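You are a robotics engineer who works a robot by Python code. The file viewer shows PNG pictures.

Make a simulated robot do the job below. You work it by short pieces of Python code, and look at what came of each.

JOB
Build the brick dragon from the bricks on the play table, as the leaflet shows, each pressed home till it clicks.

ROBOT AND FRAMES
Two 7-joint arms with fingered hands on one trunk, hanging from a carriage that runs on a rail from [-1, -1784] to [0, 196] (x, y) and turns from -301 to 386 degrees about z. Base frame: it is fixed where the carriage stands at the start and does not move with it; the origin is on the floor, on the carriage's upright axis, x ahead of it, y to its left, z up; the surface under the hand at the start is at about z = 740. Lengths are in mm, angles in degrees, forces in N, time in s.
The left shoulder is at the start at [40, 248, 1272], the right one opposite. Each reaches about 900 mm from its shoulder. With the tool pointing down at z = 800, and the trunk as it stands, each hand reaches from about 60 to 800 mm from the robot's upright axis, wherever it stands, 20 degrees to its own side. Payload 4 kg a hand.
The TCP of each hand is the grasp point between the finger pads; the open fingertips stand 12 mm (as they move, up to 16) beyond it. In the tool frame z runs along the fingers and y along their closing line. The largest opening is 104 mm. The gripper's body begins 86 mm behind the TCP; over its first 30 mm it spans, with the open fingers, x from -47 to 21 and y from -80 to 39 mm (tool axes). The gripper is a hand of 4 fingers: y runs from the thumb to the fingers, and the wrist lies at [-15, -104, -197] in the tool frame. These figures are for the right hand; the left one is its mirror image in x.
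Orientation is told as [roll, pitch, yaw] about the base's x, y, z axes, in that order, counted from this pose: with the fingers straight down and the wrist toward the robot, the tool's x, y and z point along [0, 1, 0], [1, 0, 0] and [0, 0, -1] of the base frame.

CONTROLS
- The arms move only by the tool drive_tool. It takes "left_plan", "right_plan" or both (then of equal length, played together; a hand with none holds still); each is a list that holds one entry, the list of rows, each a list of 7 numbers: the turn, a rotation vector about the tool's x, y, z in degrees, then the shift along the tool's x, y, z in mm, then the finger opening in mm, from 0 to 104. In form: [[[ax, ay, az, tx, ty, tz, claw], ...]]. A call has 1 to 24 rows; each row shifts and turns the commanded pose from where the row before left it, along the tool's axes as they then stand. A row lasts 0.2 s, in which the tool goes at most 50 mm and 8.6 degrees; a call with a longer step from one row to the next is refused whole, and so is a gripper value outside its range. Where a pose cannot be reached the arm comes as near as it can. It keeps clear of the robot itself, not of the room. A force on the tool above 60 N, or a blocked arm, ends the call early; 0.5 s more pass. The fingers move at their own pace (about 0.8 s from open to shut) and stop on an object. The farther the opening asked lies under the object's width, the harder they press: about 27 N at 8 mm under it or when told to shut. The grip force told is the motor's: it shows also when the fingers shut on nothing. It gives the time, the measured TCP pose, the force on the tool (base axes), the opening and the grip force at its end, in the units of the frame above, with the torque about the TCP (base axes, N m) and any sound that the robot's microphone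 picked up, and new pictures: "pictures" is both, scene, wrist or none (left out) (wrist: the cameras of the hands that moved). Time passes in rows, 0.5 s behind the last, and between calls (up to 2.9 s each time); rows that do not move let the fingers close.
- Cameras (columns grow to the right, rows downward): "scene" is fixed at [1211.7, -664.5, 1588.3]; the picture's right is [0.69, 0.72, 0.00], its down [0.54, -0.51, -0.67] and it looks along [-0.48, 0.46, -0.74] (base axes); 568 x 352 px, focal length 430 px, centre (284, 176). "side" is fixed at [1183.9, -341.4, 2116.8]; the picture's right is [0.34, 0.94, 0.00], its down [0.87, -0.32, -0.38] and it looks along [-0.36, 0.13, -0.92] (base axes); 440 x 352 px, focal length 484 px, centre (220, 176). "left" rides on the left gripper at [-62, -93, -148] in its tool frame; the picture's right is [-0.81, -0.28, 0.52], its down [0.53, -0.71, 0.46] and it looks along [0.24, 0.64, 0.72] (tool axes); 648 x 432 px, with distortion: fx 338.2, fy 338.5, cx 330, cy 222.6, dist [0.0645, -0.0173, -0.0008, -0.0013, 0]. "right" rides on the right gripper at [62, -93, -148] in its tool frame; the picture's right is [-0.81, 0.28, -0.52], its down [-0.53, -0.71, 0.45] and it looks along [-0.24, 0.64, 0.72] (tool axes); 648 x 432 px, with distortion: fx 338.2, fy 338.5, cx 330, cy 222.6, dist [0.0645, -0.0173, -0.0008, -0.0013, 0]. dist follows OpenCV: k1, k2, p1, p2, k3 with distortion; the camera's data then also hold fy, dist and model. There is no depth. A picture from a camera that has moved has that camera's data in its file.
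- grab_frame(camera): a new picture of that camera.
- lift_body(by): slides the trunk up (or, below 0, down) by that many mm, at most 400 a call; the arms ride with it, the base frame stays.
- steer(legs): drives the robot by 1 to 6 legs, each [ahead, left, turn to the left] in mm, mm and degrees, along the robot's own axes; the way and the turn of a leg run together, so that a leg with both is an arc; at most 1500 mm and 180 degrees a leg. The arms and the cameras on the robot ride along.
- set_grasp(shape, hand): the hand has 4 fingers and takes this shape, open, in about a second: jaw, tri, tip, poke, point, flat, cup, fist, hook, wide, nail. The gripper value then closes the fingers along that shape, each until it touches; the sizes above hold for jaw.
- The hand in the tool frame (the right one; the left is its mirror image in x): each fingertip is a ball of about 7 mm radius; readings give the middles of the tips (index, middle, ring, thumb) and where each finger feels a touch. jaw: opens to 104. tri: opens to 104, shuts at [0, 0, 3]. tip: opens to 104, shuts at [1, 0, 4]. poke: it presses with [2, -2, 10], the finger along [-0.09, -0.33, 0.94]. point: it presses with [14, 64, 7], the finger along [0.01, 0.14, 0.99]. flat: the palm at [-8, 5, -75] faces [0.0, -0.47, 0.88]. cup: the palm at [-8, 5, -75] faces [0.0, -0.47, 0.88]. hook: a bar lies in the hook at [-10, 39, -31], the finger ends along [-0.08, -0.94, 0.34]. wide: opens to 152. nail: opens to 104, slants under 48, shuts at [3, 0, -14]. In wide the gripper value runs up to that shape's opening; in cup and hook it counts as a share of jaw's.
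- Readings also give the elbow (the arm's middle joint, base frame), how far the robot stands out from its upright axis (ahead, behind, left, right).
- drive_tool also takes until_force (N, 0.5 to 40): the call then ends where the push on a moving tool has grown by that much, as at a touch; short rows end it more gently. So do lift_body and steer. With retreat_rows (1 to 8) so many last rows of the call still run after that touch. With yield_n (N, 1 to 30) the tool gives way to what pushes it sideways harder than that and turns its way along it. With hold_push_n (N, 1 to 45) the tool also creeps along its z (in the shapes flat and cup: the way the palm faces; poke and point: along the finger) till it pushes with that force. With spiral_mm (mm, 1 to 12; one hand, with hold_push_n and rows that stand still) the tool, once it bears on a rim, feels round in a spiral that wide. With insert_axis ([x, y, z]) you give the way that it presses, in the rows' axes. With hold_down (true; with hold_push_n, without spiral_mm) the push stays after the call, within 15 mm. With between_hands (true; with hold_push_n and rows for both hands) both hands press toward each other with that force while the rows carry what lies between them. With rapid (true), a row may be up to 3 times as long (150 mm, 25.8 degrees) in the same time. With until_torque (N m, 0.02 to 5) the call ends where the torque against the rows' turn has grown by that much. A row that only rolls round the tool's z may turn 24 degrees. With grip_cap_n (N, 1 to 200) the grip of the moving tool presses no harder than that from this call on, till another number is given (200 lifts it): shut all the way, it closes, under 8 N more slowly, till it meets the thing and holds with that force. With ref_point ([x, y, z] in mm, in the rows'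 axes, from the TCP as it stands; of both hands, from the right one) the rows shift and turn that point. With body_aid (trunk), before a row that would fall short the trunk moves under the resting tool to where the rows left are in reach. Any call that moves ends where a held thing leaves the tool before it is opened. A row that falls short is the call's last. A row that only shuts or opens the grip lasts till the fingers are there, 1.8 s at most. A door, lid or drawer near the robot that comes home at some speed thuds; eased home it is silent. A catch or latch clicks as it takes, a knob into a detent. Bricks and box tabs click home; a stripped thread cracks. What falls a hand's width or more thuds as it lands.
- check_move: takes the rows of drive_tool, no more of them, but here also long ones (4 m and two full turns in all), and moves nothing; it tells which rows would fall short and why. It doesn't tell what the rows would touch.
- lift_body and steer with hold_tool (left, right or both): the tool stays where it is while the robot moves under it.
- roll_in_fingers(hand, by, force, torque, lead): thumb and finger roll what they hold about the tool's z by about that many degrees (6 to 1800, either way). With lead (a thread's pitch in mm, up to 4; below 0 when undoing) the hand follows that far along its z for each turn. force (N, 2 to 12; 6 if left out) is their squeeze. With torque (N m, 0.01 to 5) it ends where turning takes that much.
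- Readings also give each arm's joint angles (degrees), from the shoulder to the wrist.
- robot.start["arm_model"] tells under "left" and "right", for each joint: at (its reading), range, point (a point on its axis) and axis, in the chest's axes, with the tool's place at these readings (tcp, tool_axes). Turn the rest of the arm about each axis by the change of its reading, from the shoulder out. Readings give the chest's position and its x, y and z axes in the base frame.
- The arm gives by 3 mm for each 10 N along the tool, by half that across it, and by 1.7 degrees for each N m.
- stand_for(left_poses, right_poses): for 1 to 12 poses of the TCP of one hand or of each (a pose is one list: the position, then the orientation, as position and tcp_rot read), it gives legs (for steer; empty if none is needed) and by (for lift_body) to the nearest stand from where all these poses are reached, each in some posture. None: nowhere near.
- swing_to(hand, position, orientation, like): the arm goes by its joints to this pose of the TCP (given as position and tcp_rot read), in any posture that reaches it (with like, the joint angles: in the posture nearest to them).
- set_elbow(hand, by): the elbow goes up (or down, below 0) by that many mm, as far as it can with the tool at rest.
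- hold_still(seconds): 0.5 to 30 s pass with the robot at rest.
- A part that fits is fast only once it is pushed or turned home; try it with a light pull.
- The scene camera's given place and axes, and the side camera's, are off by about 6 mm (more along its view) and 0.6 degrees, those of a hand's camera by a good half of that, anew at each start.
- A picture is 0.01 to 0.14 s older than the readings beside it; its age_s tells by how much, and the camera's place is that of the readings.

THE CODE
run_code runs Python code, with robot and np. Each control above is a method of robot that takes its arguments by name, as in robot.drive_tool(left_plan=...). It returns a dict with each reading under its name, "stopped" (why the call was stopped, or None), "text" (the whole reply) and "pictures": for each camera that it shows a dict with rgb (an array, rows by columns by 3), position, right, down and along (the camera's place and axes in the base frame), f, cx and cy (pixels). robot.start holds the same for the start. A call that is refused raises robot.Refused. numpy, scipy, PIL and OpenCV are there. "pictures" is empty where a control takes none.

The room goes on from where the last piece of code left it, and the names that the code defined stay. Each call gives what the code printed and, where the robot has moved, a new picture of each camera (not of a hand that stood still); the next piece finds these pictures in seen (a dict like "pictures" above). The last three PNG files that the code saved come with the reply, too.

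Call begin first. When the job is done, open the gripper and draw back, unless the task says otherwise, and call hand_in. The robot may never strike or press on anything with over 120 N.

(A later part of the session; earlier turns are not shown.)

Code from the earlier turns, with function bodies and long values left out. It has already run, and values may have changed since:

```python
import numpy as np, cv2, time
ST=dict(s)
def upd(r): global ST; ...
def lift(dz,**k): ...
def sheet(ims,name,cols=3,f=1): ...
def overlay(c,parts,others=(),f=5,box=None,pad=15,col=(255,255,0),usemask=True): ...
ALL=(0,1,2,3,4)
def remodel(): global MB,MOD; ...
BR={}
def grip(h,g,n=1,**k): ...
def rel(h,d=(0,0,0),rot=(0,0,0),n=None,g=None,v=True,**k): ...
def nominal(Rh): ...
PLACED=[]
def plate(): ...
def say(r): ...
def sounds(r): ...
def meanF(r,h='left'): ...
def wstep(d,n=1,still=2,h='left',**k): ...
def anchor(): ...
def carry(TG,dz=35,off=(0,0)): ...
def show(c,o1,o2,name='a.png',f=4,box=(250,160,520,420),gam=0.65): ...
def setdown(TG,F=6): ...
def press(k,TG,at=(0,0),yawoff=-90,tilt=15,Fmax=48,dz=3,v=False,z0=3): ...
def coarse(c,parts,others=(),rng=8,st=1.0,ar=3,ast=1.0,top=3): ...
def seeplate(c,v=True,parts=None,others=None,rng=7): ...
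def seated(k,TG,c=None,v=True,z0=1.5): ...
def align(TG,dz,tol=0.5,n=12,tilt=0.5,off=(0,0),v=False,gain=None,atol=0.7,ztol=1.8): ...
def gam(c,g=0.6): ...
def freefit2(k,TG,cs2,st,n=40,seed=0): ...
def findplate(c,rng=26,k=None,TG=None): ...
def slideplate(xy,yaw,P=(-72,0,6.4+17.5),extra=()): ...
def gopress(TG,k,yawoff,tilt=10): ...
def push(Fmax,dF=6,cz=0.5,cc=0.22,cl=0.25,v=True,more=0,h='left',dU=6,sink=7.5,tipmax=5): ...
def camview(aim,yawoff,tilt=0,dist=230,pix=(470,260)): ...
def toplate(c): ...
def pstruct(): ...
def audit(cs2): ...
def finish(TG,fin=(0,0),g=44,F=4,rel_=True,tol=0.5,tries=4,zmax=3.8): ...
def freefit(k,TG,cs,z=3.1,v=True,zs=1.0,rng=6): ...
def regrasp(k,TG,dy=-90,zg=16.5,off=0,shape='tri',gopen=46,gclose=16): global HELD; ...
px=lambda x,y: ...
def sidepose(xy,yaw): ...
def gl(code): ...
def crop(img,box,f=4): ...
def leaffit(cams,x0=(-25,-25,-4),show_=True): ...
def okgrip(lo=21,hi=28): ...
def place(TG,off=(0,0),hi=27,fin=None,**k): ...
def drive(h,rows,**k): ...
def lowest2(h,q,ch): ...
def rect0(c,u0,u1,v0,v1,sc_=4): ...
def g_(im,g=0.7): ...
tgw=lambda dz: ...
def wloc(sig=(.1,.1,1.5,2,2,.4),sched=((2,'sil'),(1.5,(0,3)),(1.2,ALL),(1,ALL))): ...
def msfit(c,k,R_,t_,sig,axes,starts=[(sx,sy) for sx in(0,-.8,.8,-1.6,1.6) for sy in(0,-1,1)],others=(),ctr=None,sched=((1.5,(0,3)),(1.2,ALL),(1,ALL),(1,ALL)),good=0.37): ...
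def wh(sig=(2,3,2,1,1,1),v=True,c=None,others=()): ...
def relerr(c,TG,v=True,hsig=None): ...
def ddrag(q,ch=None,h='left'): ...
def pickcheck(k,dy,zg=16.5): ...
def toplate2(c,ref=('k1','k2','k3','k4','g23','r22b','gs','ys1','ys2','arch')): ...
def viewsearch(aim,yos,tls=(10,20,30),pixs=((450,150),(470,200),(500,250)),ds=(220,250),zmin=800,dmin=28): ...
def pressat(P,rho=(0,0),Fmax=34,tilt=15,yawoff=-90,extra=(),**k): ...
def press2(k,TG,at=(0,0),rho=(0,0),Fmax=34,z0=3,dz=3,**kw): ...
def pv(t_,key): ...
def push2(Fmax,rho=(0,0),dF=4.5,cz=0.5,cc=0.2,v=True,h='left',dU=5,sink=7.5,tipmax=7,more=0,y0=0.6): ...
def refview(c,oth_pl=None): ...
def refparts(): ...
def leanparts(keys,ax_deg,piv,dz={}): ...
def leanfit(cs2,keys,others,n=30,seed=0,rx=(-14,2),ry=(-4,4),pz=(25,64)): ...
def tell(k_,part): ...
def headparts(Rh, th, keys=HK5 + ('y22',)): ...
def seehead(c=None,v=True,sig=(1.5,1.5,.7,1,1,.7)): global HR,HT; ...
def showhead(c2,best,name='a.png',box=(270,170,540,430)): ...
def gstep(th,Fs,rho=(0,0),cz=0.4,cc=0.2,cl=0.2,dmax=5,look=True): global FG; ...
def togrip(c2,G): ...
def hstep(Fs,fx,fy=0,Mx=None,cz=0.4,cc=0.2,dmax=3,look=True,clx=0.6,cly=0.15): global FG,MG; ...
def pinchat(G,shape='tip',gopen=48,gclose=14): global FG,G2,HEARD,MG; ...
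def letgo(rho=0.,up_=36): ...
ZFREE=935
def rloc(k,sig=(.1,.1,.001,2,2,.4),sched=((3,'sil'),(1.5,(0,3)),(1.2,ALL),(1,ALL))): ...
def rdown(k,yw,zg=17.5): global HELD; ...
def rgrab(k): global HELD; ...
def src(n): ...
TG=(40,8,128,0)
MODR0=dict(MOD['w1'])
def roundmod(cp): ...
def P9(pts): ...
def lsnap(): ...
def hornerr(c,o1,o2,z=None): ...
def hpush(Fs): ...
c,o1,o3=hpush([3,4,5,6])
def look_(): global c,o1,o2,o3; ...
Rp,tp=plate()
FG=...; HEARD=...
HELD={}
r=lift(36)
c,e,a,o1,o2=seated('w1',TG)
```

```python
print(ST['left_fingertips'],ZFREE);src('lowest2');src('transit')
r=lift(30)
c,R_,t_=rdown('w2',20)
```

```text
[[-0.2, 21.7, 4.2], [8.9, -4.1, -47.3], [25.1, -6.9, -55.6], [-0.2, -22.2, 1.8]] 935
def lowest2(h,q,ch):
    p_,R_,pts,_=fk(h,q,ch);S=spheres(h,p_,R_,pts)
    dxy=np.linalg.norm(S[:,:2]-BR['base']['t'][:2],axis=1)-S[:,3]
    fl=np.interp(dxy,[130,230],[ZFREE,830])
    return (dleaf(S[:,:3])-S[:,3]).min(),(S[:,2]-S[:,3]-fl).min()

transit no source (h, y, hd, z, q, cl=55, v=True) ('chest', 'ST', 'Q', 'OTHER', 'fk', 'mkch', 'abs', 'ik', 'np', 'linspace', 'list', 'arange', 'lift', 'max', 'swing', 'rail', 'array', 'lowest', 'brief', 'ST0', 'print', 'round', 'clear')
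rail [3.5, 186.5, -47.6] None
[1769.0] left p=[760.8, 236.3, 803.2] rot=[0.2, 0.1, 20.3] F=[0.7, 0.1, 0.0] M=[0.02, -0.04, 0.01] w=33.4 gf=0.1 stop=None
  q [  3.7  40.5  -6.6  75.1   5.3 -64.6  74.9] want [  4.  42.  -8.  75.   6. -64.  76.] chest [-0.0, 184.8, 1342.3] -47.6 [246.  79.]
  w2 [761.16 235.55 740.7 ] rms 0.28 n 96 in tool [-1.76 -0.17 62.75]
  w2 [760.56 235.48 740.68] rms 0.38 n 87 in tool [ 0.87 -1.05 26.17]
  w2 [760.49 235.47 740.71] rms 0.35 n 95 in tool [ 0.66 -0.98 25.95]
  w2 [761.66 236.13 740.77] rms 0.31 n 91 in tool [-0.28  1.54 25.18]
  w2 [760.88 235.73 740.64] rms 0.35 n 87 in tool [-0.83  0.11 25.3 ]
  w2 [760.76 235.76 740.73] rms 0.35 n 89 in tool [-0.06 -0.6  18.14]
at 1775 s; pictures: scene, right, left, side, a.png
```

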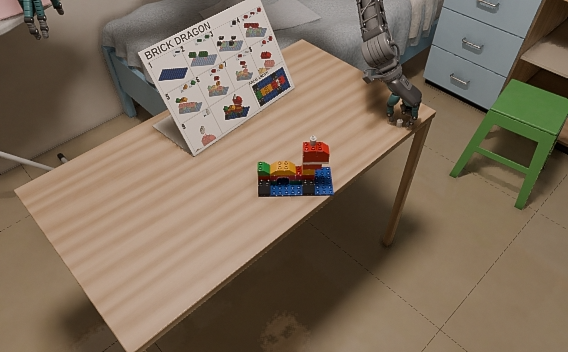

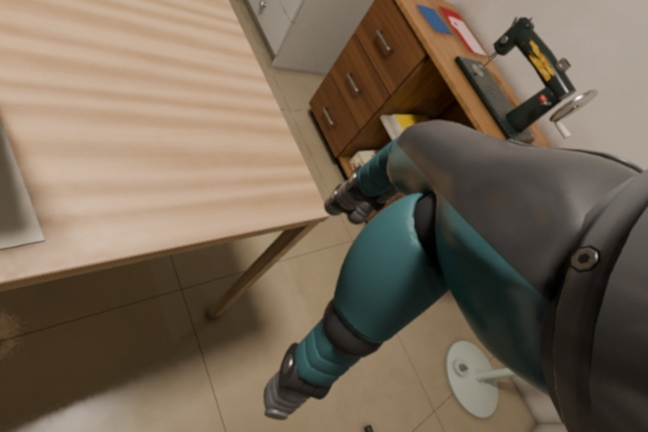

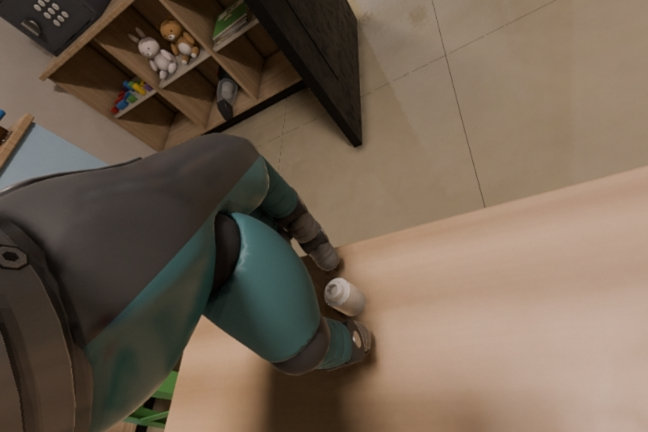

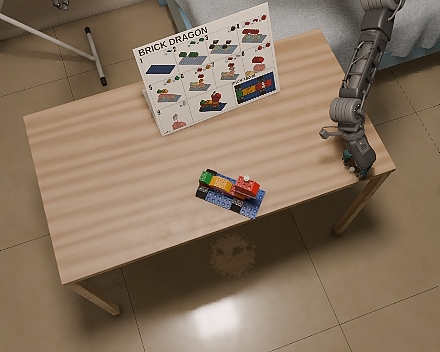

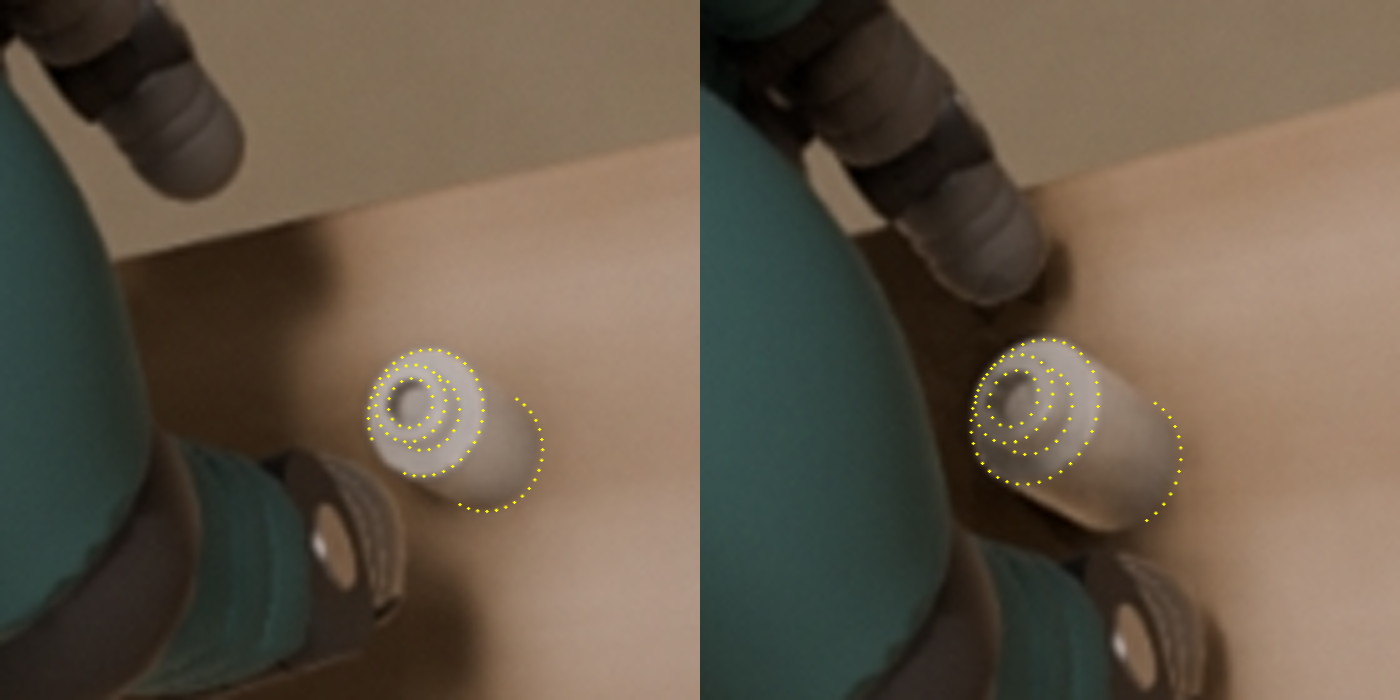

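```python
c=rgrab('w2')
Rb=c['tR']@HELD['R'];tb=c['tp']+c['tR']@HELD['t']
MOD['w2']=roundmod(Rb.T@(np.array(c['position'])-tb))
c,o=wh(sig=(1.5,1.5,.001,.7,.7,.5));print(o['sd'])
sheet([overlay({**c,'rgb':g_(c['rgb'],.6)},o['parts'],f=10,box=(310,255,390,335))],'a.png',1)
```

```text
w2 [760.74 235.74 740.77] rms 0.36 n 91 in tool [-0.07 -0.63 18.11]
  [1777.8] z=759.4 F=[-0.1, 0.6, -0.2] M=[-0.04, -0.02, 0.03] w=11.3 gf=14.5 touch=[[-2.8, 7.7, 3.8], None, None, [-0.4, -7.4, 2.9]] []
 inhand [-0.48  1.72 18.06] dev [ 0.03 -0.27  0.25] rms 0.53 n 60 z 740.6
  [1778.8] z=788.3 F=[-0.2, -0.5, 0.1] M=[0.0, 0.01, 0.01] w=11.1 gf=15.2 touch=[[-2.7, 8.8, 4.0], None, None, [-1.7, -6.3, 2.7]] []
 inhand [-2.04  1.49 18.13] dev [ 1.11 -1.51  0.25] rms 0.4 n 63 z 770.5
 inhand [-2.16  1.12 17.97] dev [ 1.98 -1.44  0.24] rms 0.33 n 78 z 770.6
[0.78 0.61 0.   0.22 0.3  0.43]
at 1779 s; pictures: scene, right, left, side, a.png
```

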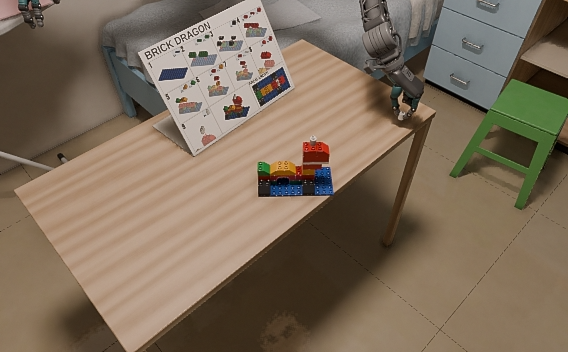

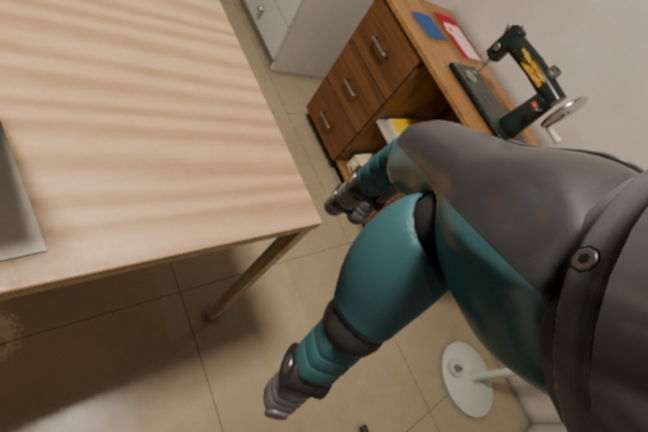

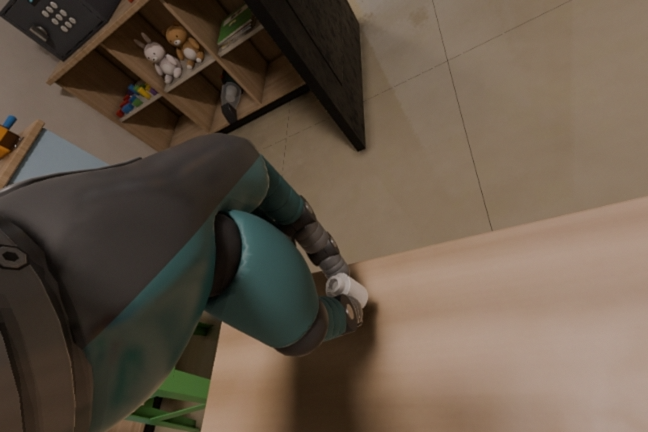

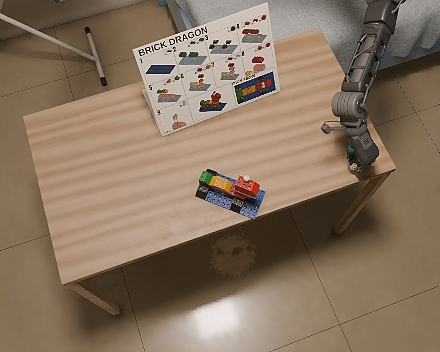

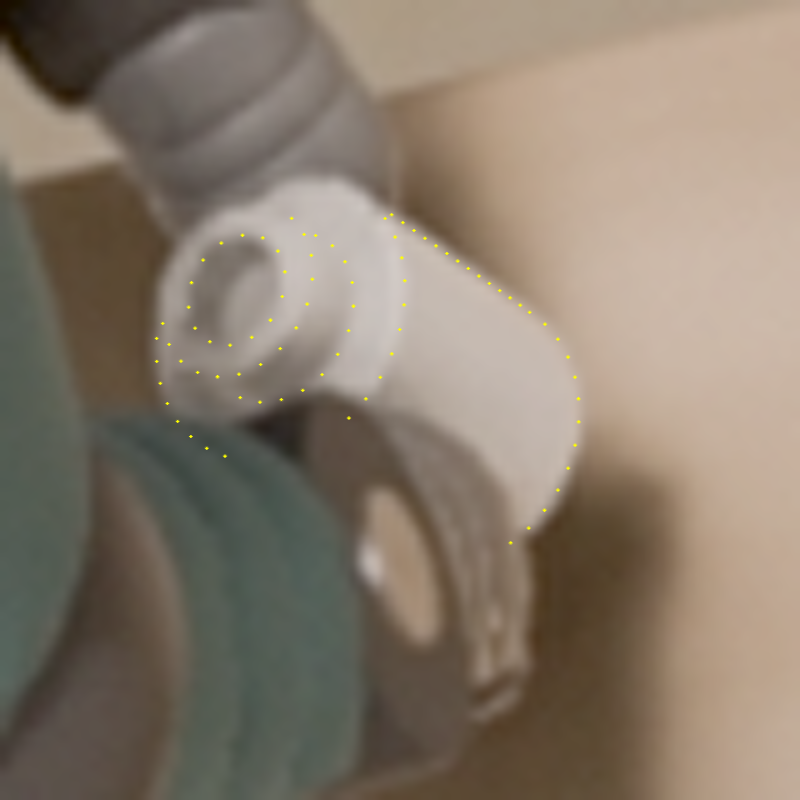

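```python
for i in range(3):
    r=upd(robot.hold_still(seconds=1.0));say(r);print(ST['left_fingertips'])
    c,o=wh(sig=(1.,1.,.001,.7,.7,.3))
```

```text
[1779.8] z=788.6 F=[0.5, 0.4, -0.3] M=[-0.02, 0.0, -0.01] w=11.4 gf=14.5 touch=[[-2.6, 8.1, 4.0], None, None, [-2.7, -6.8, 3.1]] []
[[-3.0, 11.1, 4.1], [9.1, -1.9, -58.5], [24.7, -5.2, -66.1], [-2.4, -11.5, 3.1]]
 inhand [-3.27  0.94 17.85] dev [ 1.84 -2.13  0.25] rms 0.34 n 82 z 771.1
  [1780.8] z=788.6 F=[-0.2, 0.4, 0.1] M=[0.01, -0.03, -0.02] w=11.4 gf=14.9 touch=[[-2.3, 7.7, 3.9], None, None, [-2.8, -7.2, 2.6]] []
[[-3.0, 11.1, 4.1], [9.1, -1.9, -58.5], [24.7, -5.2, -66.1], [-2.4, -11.5, 3.1]]
 inhand [-3.42  1.04 17.92] dev [ 2.17 -2.4   0.25] rms 0.32 n 79 z 771.0
  [1781.8] z=788.6 F=[-0.1, -0.4, 0.4] M=[0.0, 0.0, -0.02] w=11.4 gf=14.8 touch=[[-2.0, 7.8, 4.3], None, None, [-2.9, -6.8, 3.2]] []
[[-3.0, 11.1, 4.1], [9.1, -1.9, -58.5], [24.7, -5.2, -66.1], [-2.4, -11.5, 3.1]]
 inhand [-3.51  0.93 17.82] dev [ 1.96 -2.59  0.26] rms 0.32 n 78 z 771.1
at 1782 s; pictures: scene, side
```

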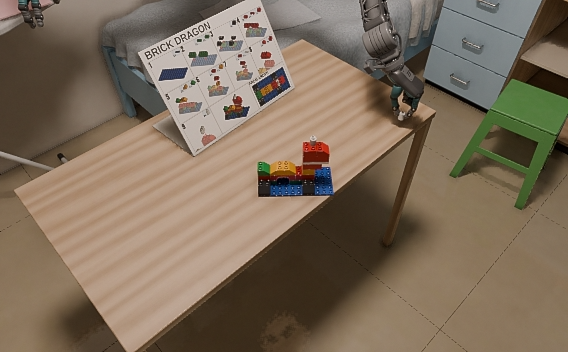

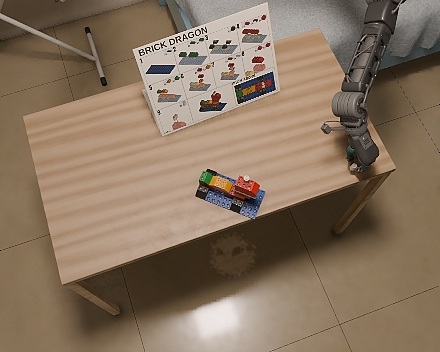

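```python
r=lift(-24);r=upd(robot.lift_body(by=-10.,until_force=1.5));say(r)
c,o=wh(sig=(1.,1.,.001,.7,.7,.3));BR['w2']['t']=np.array([*o['parts'][0][2][:2],BR['w2']['t'][2]])
r=grip('left',17,1);say(r);r=grip('left',30,1);say(r)
HELD={};MOD['w2']=MODR0
c,o,R_,t_,tl=rloc('w2',sig=(.1,.1,.001,2,2,.4),sched=((4,'sil'),(2,(0,3)),(1.5,(0,3)),(1.2,ALL),(1,ALL)));print(ST['left_fingertips'])
sheet([overlay(c,o['parts'],f=6,box=(270,220,410,360))],'a.png',1)
```

```text
[1784.1] z=757.8 F=[0.1, 0.2, 0.7] M=[-0.02, 0.03, 0.04] w=11.3 gf=14.9 touch=[[-3.8, 7.9, 3.9], None, None, [-3.7, -6.9, 2.9]] ['stopped: the force on the tool changed by as much as was asked; the commanded pose is now the measured one']
 inhand [-3.18  0.74 17.8 ] dev [ 1.97 -2.15  0.25] rms 0.32 n 76 z 739.9
  [1784.8] z=757.7 F=[-0.8, 1.0, 0.4] M=[0.01, -0.02, 0.01] w=16.2 gf=0.0 touch=None []
  [1785.9] z=757.7 F=[-0.3, 0.7, 0.5] M=[0.0, 0.01, 0.02] w=29.5 gf=0.1 touch=None []
  w2 [763.12 232.74 740.7 ] rms 0.3 n 96 in tool [-2.92  0.53 16.88]
[[0.8, 21.9, 4.0], [9.6, -3.4, -47.3], [25.0, -6.0, -55.8], [-0.5, -23.5, 2.7]]
at 1786 s; pictures: scene, right, left, side, a.png
```

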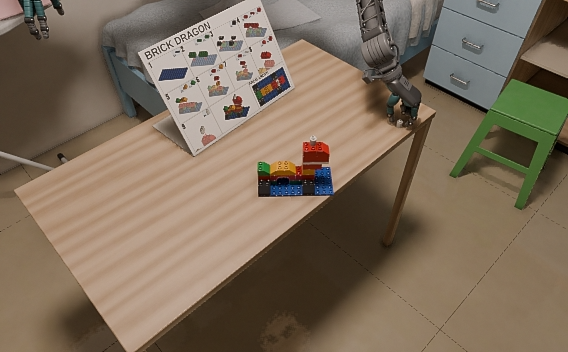

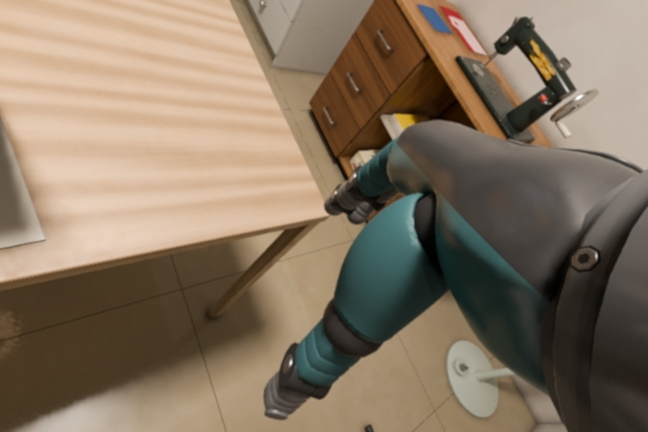

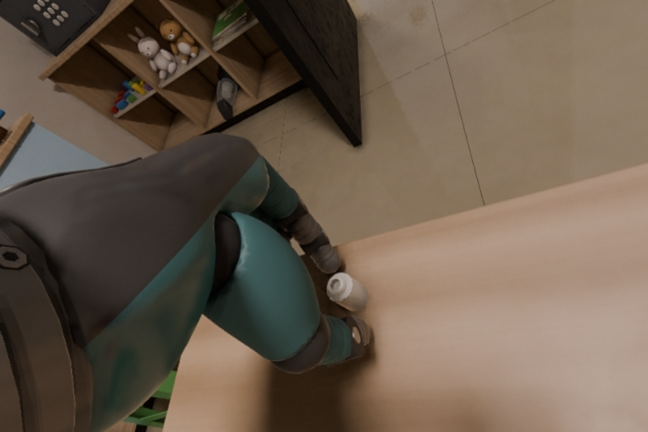

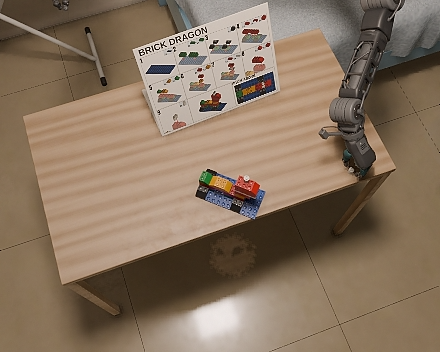

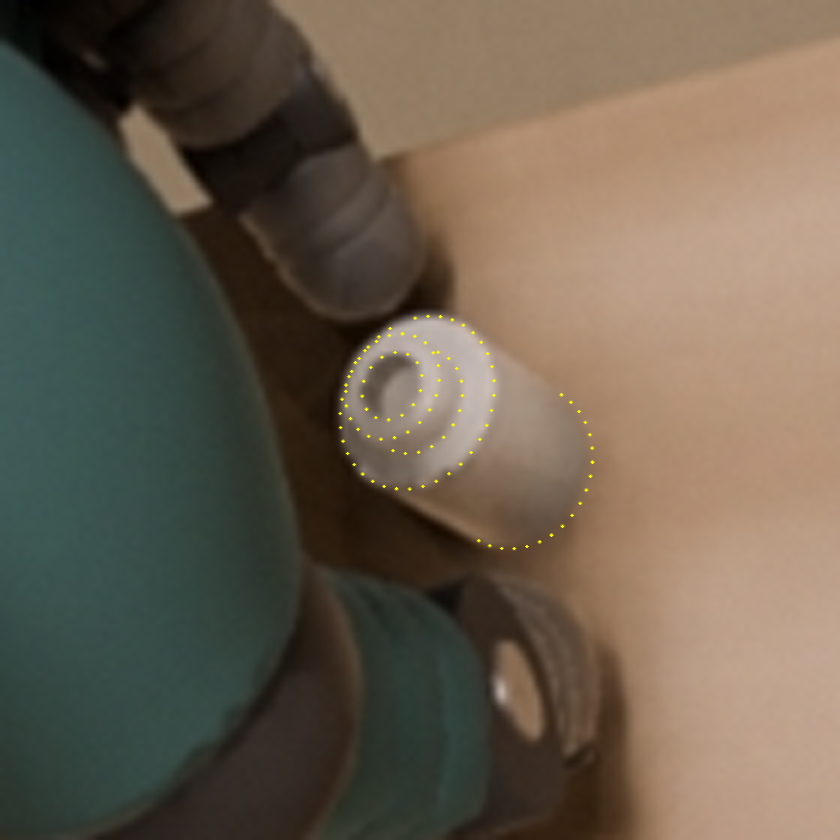

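```python
r=lift(0.8)
for i in range(7):
    c,o,R_,t_,tl=rloc('w2');dx,dy=tl[0]+0.7,tl[1]-0.2
    if abs(dx)<0.4 and abs(dy)<0.7:break
    rel('left',(dx*.65,dy*.6,0),v=False)
if abs(tl[2]-18)>0.6:lift(18-tl[2]);c,o,R_,t_,tl=rloc('w2')
HELD=dict(k='w2',R=c['tR'].T@R_,t=tl);HELD['Rn']=nominal(HELD['R'])
r=grip('left',19,1);print(ST['left_fingertips']);r=grip('left',4,3,grip_cap_n=11);say(r);print(ST['left_fingertips'])
Rb=c['tR']@HELD['R'];tb=c['tp']+c['tR']@HELD['t']
MOD['w2']=roundmod(Rb.T@(np.array(c['position'])-tb))
c,o=wh(sig=(.7,.7,.001,1.5,1.5,.3))
r=lift(8);say(r)
for i in range(3):
    c,o=wh(sig=(1.,1.,.001,.7,.7,.3));r=upd(robot.hold_still(seconds=1.5));say(r);print(ST['left_fingertips'])
sheet([overlay({**c,'rgb':g_(c['rgb'],.6)},o['parts'],f=10,box=(310,255,390,335))],'a.png',1)
```

```text
w2 [762.75 233.69 740.75] rms 0.32 n 95 in tool [-2.55  0.92 18.33]
  w2 [762.47 233.53 740.63] rms 0.35 n 97 in tool [-2.29 -0.28 17.55]
  w2 [762.38 233.57 740.63] rms 0.34 n 98 in tool [-2.24 -0.15 17.46]
  w2 [762.47 232.89 740.64] rms 0.34 n 99 in tool [-0.49  0.91 17.2 ]
  w2 [762.41 233.76 740.7 ] rms 0.31 n 95 in tool [ 0.14  0.14 16.9 ]
  w2 [761.97 232.87 740.65] rms 0.32 n 95 in tool [-0.9  -0.46 17.21]
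  w2 [762.59 233.67 740.7 ] rms 0.33 n 92 in tool [-0.38 -0.25 18.26]
[[-1.5, 15.9, 4.1], [9.6, -3.4, -47.3], [24.5, -7.3, -54.6], [0.4, -17.3, 3.2]]
  [1791.9] z=759.0 F=[0.3, -0.2, -0.9] M=[0.02, -0.01, -0.01] w=12.3 gf=11.5 touch=[[-0.8, 8.5, 3.4], None, None, [-1.6, -8.1, 2.7]] []
[[-1.2, 11.6, 4.0], [7.9, -3.0, -54.7], [25.1, -7.1, -63.1], [0.0, -12.8, 2.6]]
 inhand [-0.83  0.32 18.26] dev [0.18 0.   0.26] rms 0.37 n 87 z 740.6
  [1792.7] z=765.8 F=[0.6, 0.1, 0.4] M=[0.03, 0.0, -0.03] w=12.3 gf=11.4 touch=[[-1.1, 7.8, 4.3], None, None, [-1.1, -8.0, 3.3]] []
 inhand [-0.77  0.23 18.34] dev [1.07 0.26 0.26] rms 0.33 n 90 z 748.1
  [1794.2] z=766.1 F=[-0.2, 0.0, -0.9] M=[-0.03, -0.06, 0.01] w=12.3 gf=10.9 touch=[[-1.0, 8.1, 3.6], None, None, [-1.2, -7.9, 2.1]] []
[[-1.2, 11.6, 4.0], [7.6, -3.0, -57.7], [25.1, -5.6, -65.8], [0.0, -12.8, 2.6]]
 inhand [-0.8   0.09 18.29] dev [1.39 0.43 0.26] rms 0.32 n 89 z 748.5
  [1795.7] z=766.1 F=[0.0, -0.6, 0.8] M=[0.02, -0.04, 0.01] w=12.3 gf=10.6 touch=[[-0.8, 8.3, 3.9], None, None, [-1.4, -8.2, 3.1]] []
[[-1.2, 11.6, 4.0], [7.6, -3.0, -57.7], [25.1, -5.6, -65.8], [0.0, -12.8, 2.6]]
 inhand [-0.79  0.02 18.28] dev [1.6  0.36 0.26] rms 0.3 n 87 z 748.5
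  [1797.2] z=766.1 F=[-0.1, 0.6, -0.1] M=[0.01, -0.01, 0.0] w=11.3 gf=11.3 touch=[[-2.2, 7.2, 4.1], None, None, [0.0, -7.9, 2.6]] []
[[-2.0, 11.9, 4.1], [7.6, -2.3, -59.4], [25.2, -4.1, -66.1], [0.0, -13.3, 3.6]]
at 1797 s; pictures: scene, right, left, side, a.png
```

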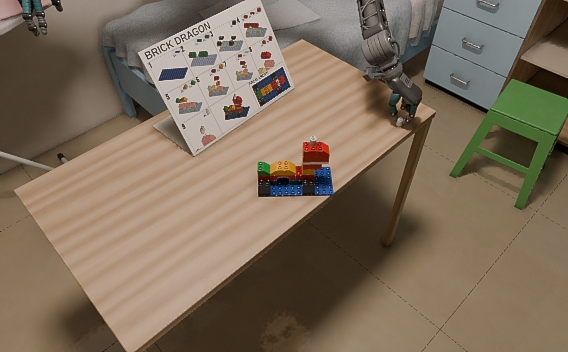

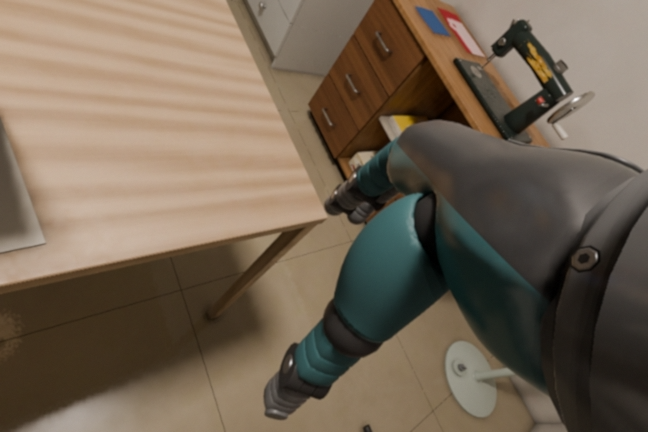

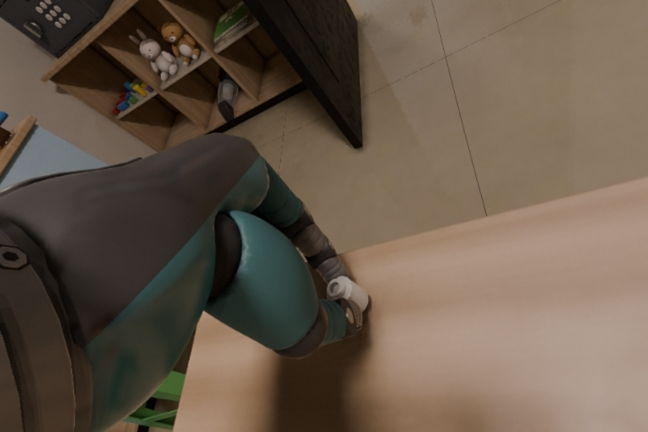

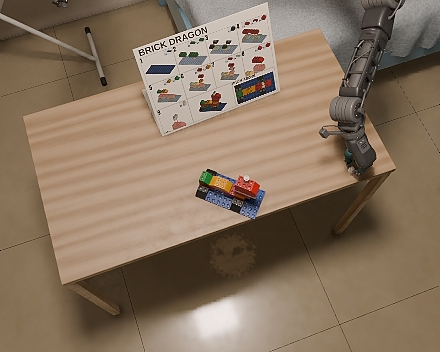

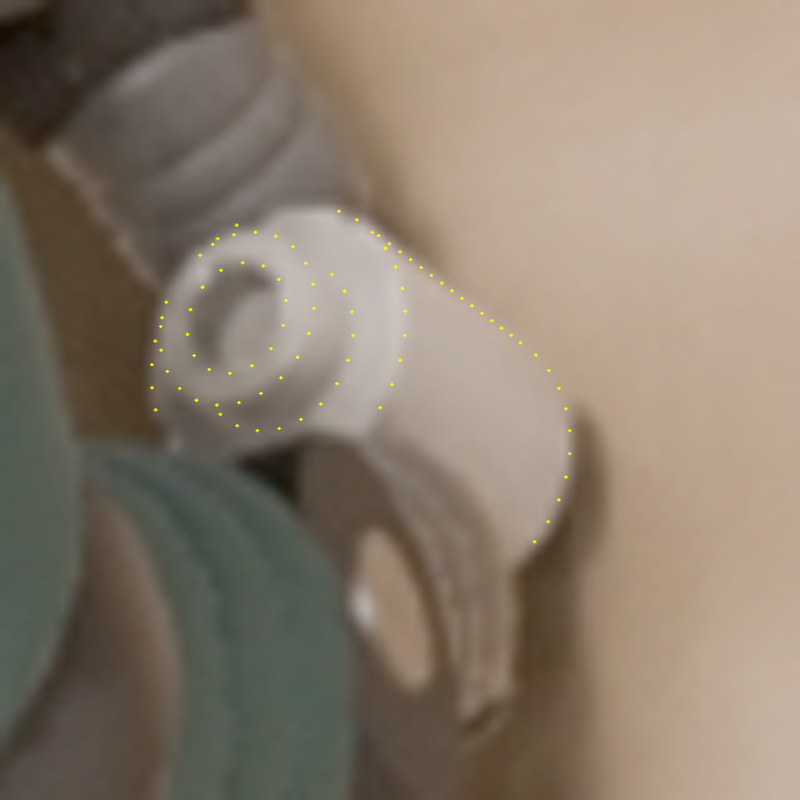

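```python
r=lift(25)
c,o=wh(sig=(.7,.7,.001,.7,.7,.2))
HELD['sig']=(.5,.5,.001,.7,.7,.2)
TG=(40,-8,128,0)
c,o1,o2=carry(TG,45,off=(0.6,-2.5))
c,o=wh(sig=(1,1,.001,.7,.7,.2))
HELD['R0']=HELD['R'].copy();HELD['t0']=HELD['t'].copy()
c,e,a,o1,o2=align(TG,31,tol=.9,n=4,off=(0.6,-2.2))
e2=look_()
sheet([overlay({**c,'rgb':g_(c['rgb'],.6)},list(o1['parts'])+list(o3['parts']),f=7,box=(300,240,450,380))],'a.png',1)
```

```text
inhand [-1.46 -0.56 18.29] dev [ 1.37 -0.01  0.27] rms 0.33 n 91 z 774.0
rail [-0.4, -193.6, -48.1] None
[1805.9] left p=[740.2, -117.5, 932.8] rot=[0.1, -1.1, 47.6] F=[0.0, 0.0, -0.1] M=[0.0, 0.01, 0.0] w=11.2 gf=11.4 stop=None
  q [  6.6  38.7  -9.4  72.7   1.6 -81.2  99.2] want [  7.  40. -11.  73.   3. -81. 101.] chest [-0.2, -190.9, 1477.8] -48.1 [189. 208.]
 plate [ 705.51 -140.09  740.66] 47.45 n 2525 rms 0.41
 inhand [-1.89 -0.78 18.32] dev [ 1.27 -0.13  0.27] chg [-0.1  -0.12 -0.   -0.4  -0.25  0.04] n 91 rms 0.41
 inhand [-1.95 -0.74 18.31] dev [ 1.09 -0.23  0.27] rms 0.4 n 91 z 913.6
  err [-0.83 -3.99 44.99] ang [ 0.04 -0.39  0.  ] rms 0.41 0.41
  err [ 0.43 -3.   31.31] ang [-0.04 -0.49  0.  ] rms 0.41 0.4
  vs head [ 0.34 -3.04 31.58] head shift [ 0.12  0.05 -0.29] rms 0.32 view [-0.56 -0.36  1.  ] 
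     inhand [-2.07 -0.56 18.32] tcp [ 0.56 -1.04 49.63] z 918.8
at 1807 s; pictures: scene, right, left, side, a.png
```

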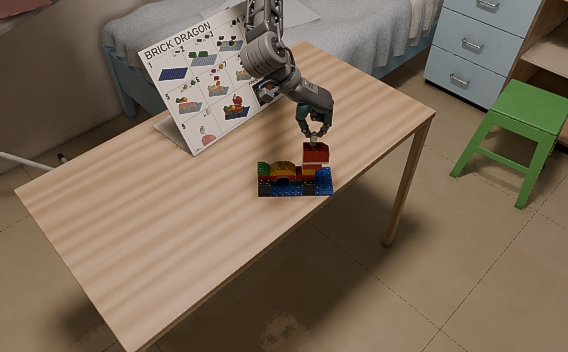

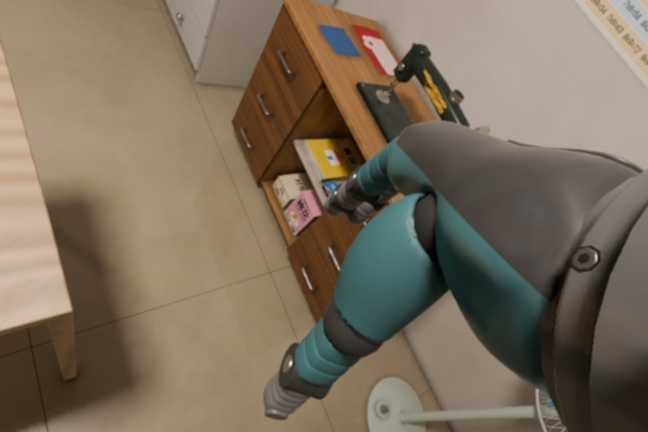

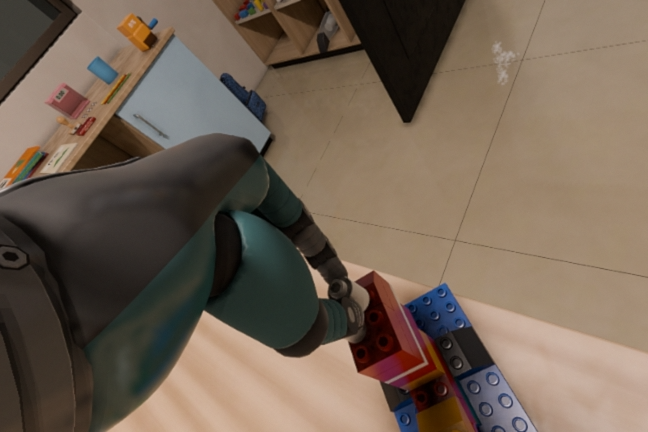

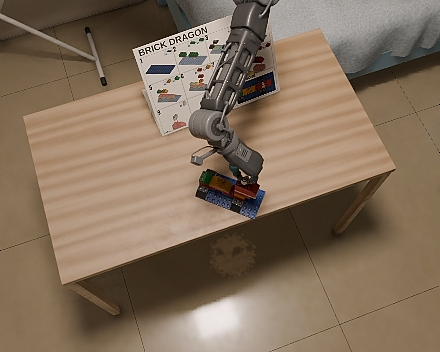

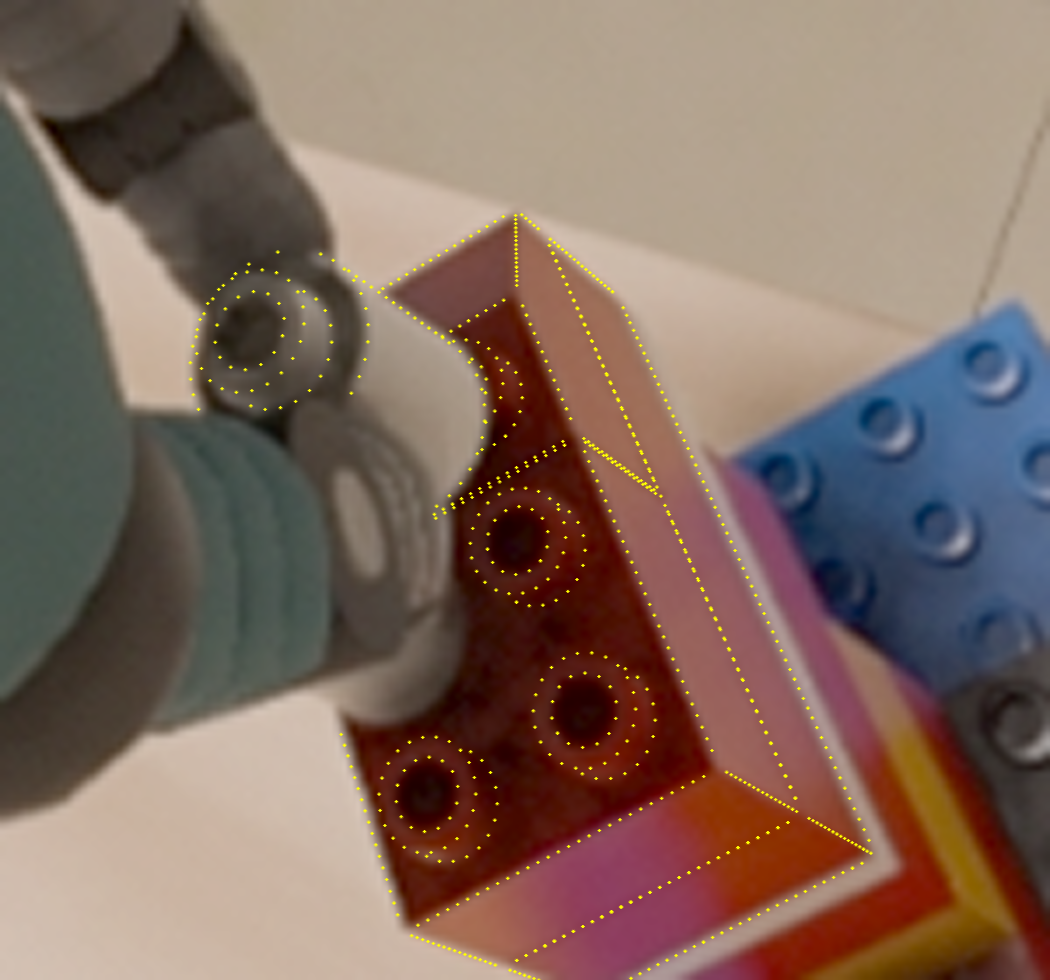

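```python
r=upd(robot.lift_body(by=-float(e2[2]-9),until_force=1.8));say(r);assert not r['stopped']
c,o=wh(sig=(.7,.7,.001,.7,.7,.2));HELD['R0']=HELD['R'].copy();HELD['t0']=HELD['t'].copy()
Rp,tp=plate();want=np.array([0.6,0.5])
for i in range(9):
    e2=look_();d=want-e2[:2]
    if np.abs(d).max()<0.4 or i==8:break
    d=np.clip(d*0.6,-1.2,1.2)*(np.abs(d)>0.25)
    r=wstep(Rp@[d[0],d[1],0]);FG=meanF(r);W=Rp.T@-FG;print('on work',W.round(1),sounds(r))
    if np.abs(W[:2]).max()>1.3:break
sheet([overlay({**c,'rgb':g_(c['rgb'],.6)},list(o1['parts'])+list(o3['parts']),f=7,box=(300,240,450,380))],'a.png',1)
```

```text
[1809.0] z=895.6 F=[1.0, 0.7, 0.1] M=[0.02, 0.03, -0.03] w=11.2 gf=10.8 touch=[[-1.9, 6.7, 4.5], None, None, [-2.4, -7.6, 2.9]] []
 inhand [-2.1  -0.51 18.27] dev [ 0.59 -0.57  0.27] rms 0.38 n 88 z 877.9
  vs head [ 0.8  -2.14  9.23] head shift [ 0.13  0.02 -0.28] rms 0.35 view [-0.56 -0.36  1.  ] 
     inhand [-2.1  -0.44 18.27] tcp [ 0.91 -0.13 27.24] z 895.6
on work [ 0.2 -0.2 -0.2] []
  vs head [ 0.65 -2.27  9.2 ] head shift [ 0.14  0.04 -0.3 ] rms 0.37 view [-0.56 -0.36  1.  ] 
     inhand [-2.08 -0.44 18.27] tcp [ 0.77 -0.26 27.18] z 895.5
on work [-0.4  0.1 -0.2] []
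  vs head [ 0.47 -0.72  9.12] head shift [ 0.15  0.04 -0.28] rms 0.35 view [-0.56 -0.36  1.  ] 
     inhand [-2.09 -0.44 18.27] tcp [ 0.58  1.3  27.13] z 896.4
on work [ 0.  -0.2 -0.5] []
  vs head [-0.34 -0.54  9.2 ] head shift [ 0.14  0.05 -0.29] rms 0.35 view [-0.56 -0.36  1.  ] 
     inhand [-1.91 -0.39 18.26] tcp [-0.28  1.32 27.2 ] z 896.4
on work [ 0.1  0.2 -0.4] []
  vs head [-0.44  0.51  9.16] head shift [ 0.14  0.05 -0.29] rms 0.34 view [-0.56 -0.36  1.  ] 
     inhand [-1.9  -0.4  18.27] tcp [-0.35  2.36 27.15] z 895.6
on work [0.2 0.6 0.2] []
  vs head [0.49 0.59 9.33] head shift [ 0.16  0.06 -0.28] rms 0.36 view [-0.57 -0.36  1.  ] 
     inhand [-2.   -0.36 18.26] tcp [ 0.55  2.55 27.32] z 897.1
at 1813 s; pictures: scene, right, left, side, a.png
```

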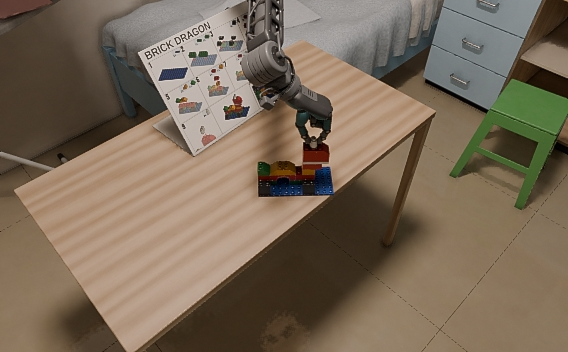

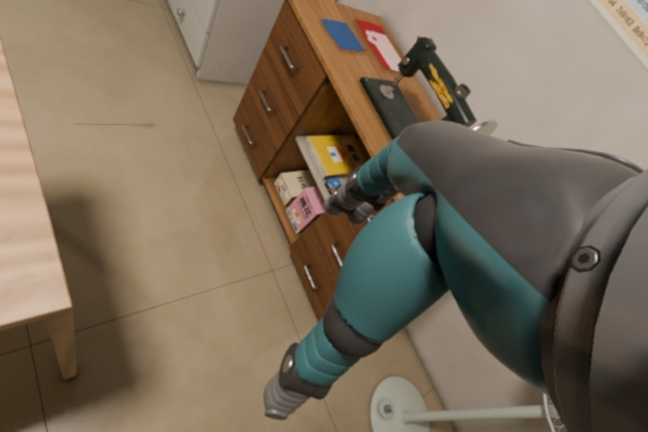

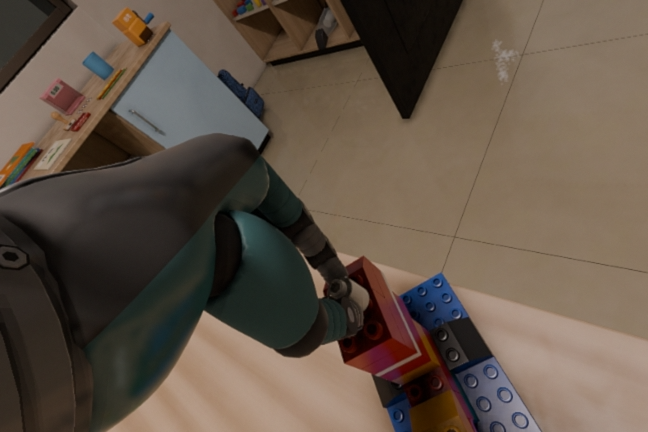

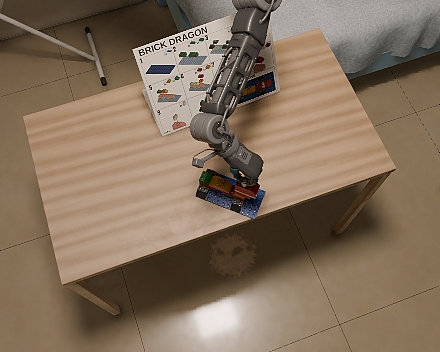

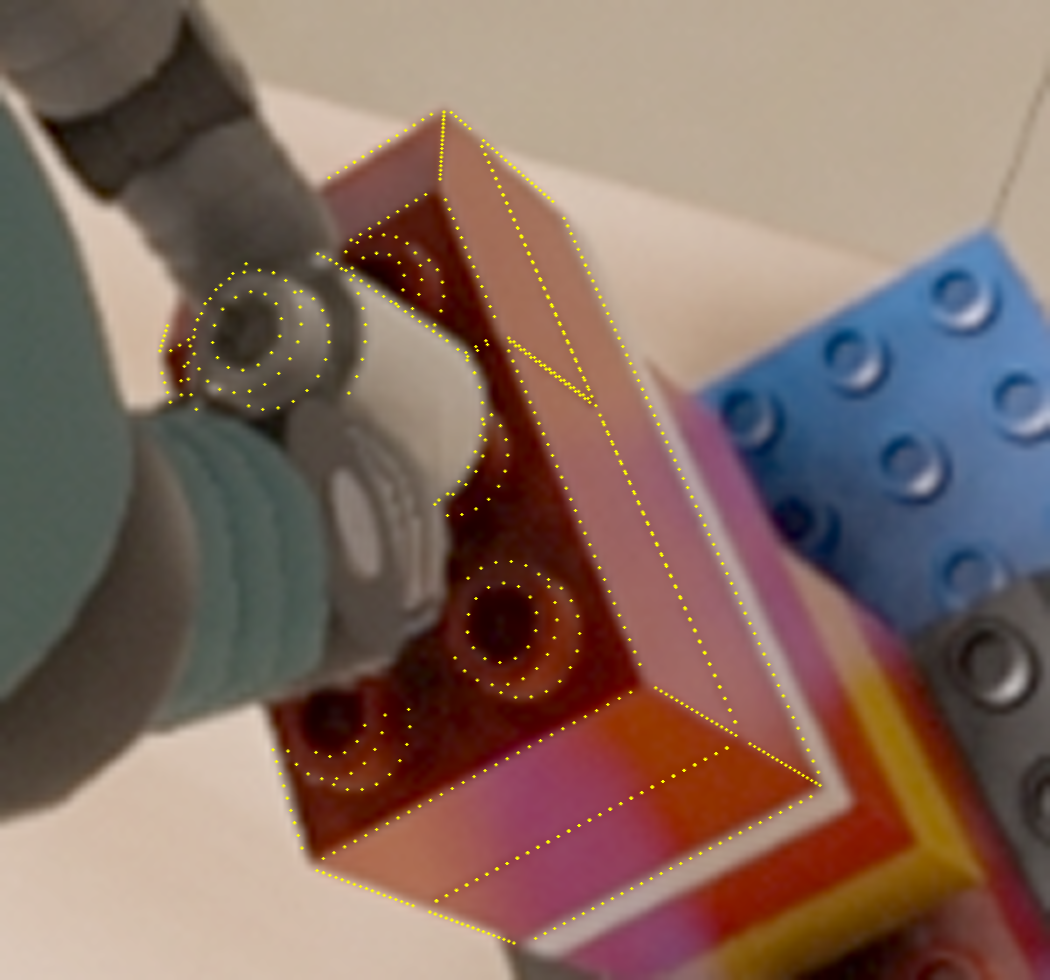

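```python
HEARD=[]
for dz in(3.5,1.2,1.0,0.9,0.8,0.8):
    r=upd(robot.lift_body(by=-dz,until_force=3));HEARD+=sounds(r)
    r=wstep((0,0,0));FG=meanF(r);HEARD+=sounds(r);print('on work',(Rp.T@-FG).round(1),HEARD);e2=look_()
    if HEARD or FG[2]>2.4:break
sheet([overlay({**c,'rgb':g_(c['rgb'],.6)},list(o1['parts'])+list(o3['parts']),f=7,box=(300,240,450,380))],'a.png',1)
```

```text
on work [-0.1  0.1 -0. ] []
  vs head [0.56 0.58 5.78] head shift [ 0.14  0.04 -0.27] rms 0.35 view [-0.56 -0.36  1.  ] 
     inhand [-1.94 -0.39 18.27] tcp [ 0.64  2.45 23.79] z 892.9
on work [ 0.  -0.2 -0.2] []
  vs head [0.52 0.56 4.75] head shift [ 0.13  0.04 -0.28] rms 0.36 view [-0.57 -0.36  1.  ] 
     inhand [-1.94 -0.39 18.27] tcp [ 0.59  2.43 22.76] z 892.4
on work [-0.  -0.2 -0.1] []
  vs head [0.39 0.38 3.57] head shift [ 0.14  0.04 -0.29] rms 0.35 view [-0.57 -0.36  1.  ] 
     inhand [-1.92 -0.38 18.27] tcp [ 0.46  2.23 21.57] z 890.6
on work [ 0.  -0.  -1.3] []
  vs head [0.2  0.09 2.77] head shift [ 0.15  0.06 -0.32] rms 0.37 view [-0.56 -0.35  1.  ] 
     inhand [-2.33 -0.57 18.3 ] tcp [ 0.48  2.37 20.77] z 890.5
on work [ 0.7 -0.6 -0.6] []
  vs head [0.29 0.13 2.71] head shift [ 0.15  0.05 -0.32] rms 0.36 view [-0.57 -0.36  1.  ] 
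     inhand [-2.19 -0.4  18.28] tcp [ 0.37  2.26 20.69] z 890.4
on work [ 0.4 -0.2 -1.7] []
  vs head [0.45 0.27 2.42] head shift [ 0.15  0.04 -0.31] rms 0.36 view [-0.57 -0.36  1.  ] 
     inhand [-1.76 -0.26 18.27] tcp [ 0.39  1.98 20.39] z 890.1
at 1821 s; pictures: scene, right, left, side, a.png
```

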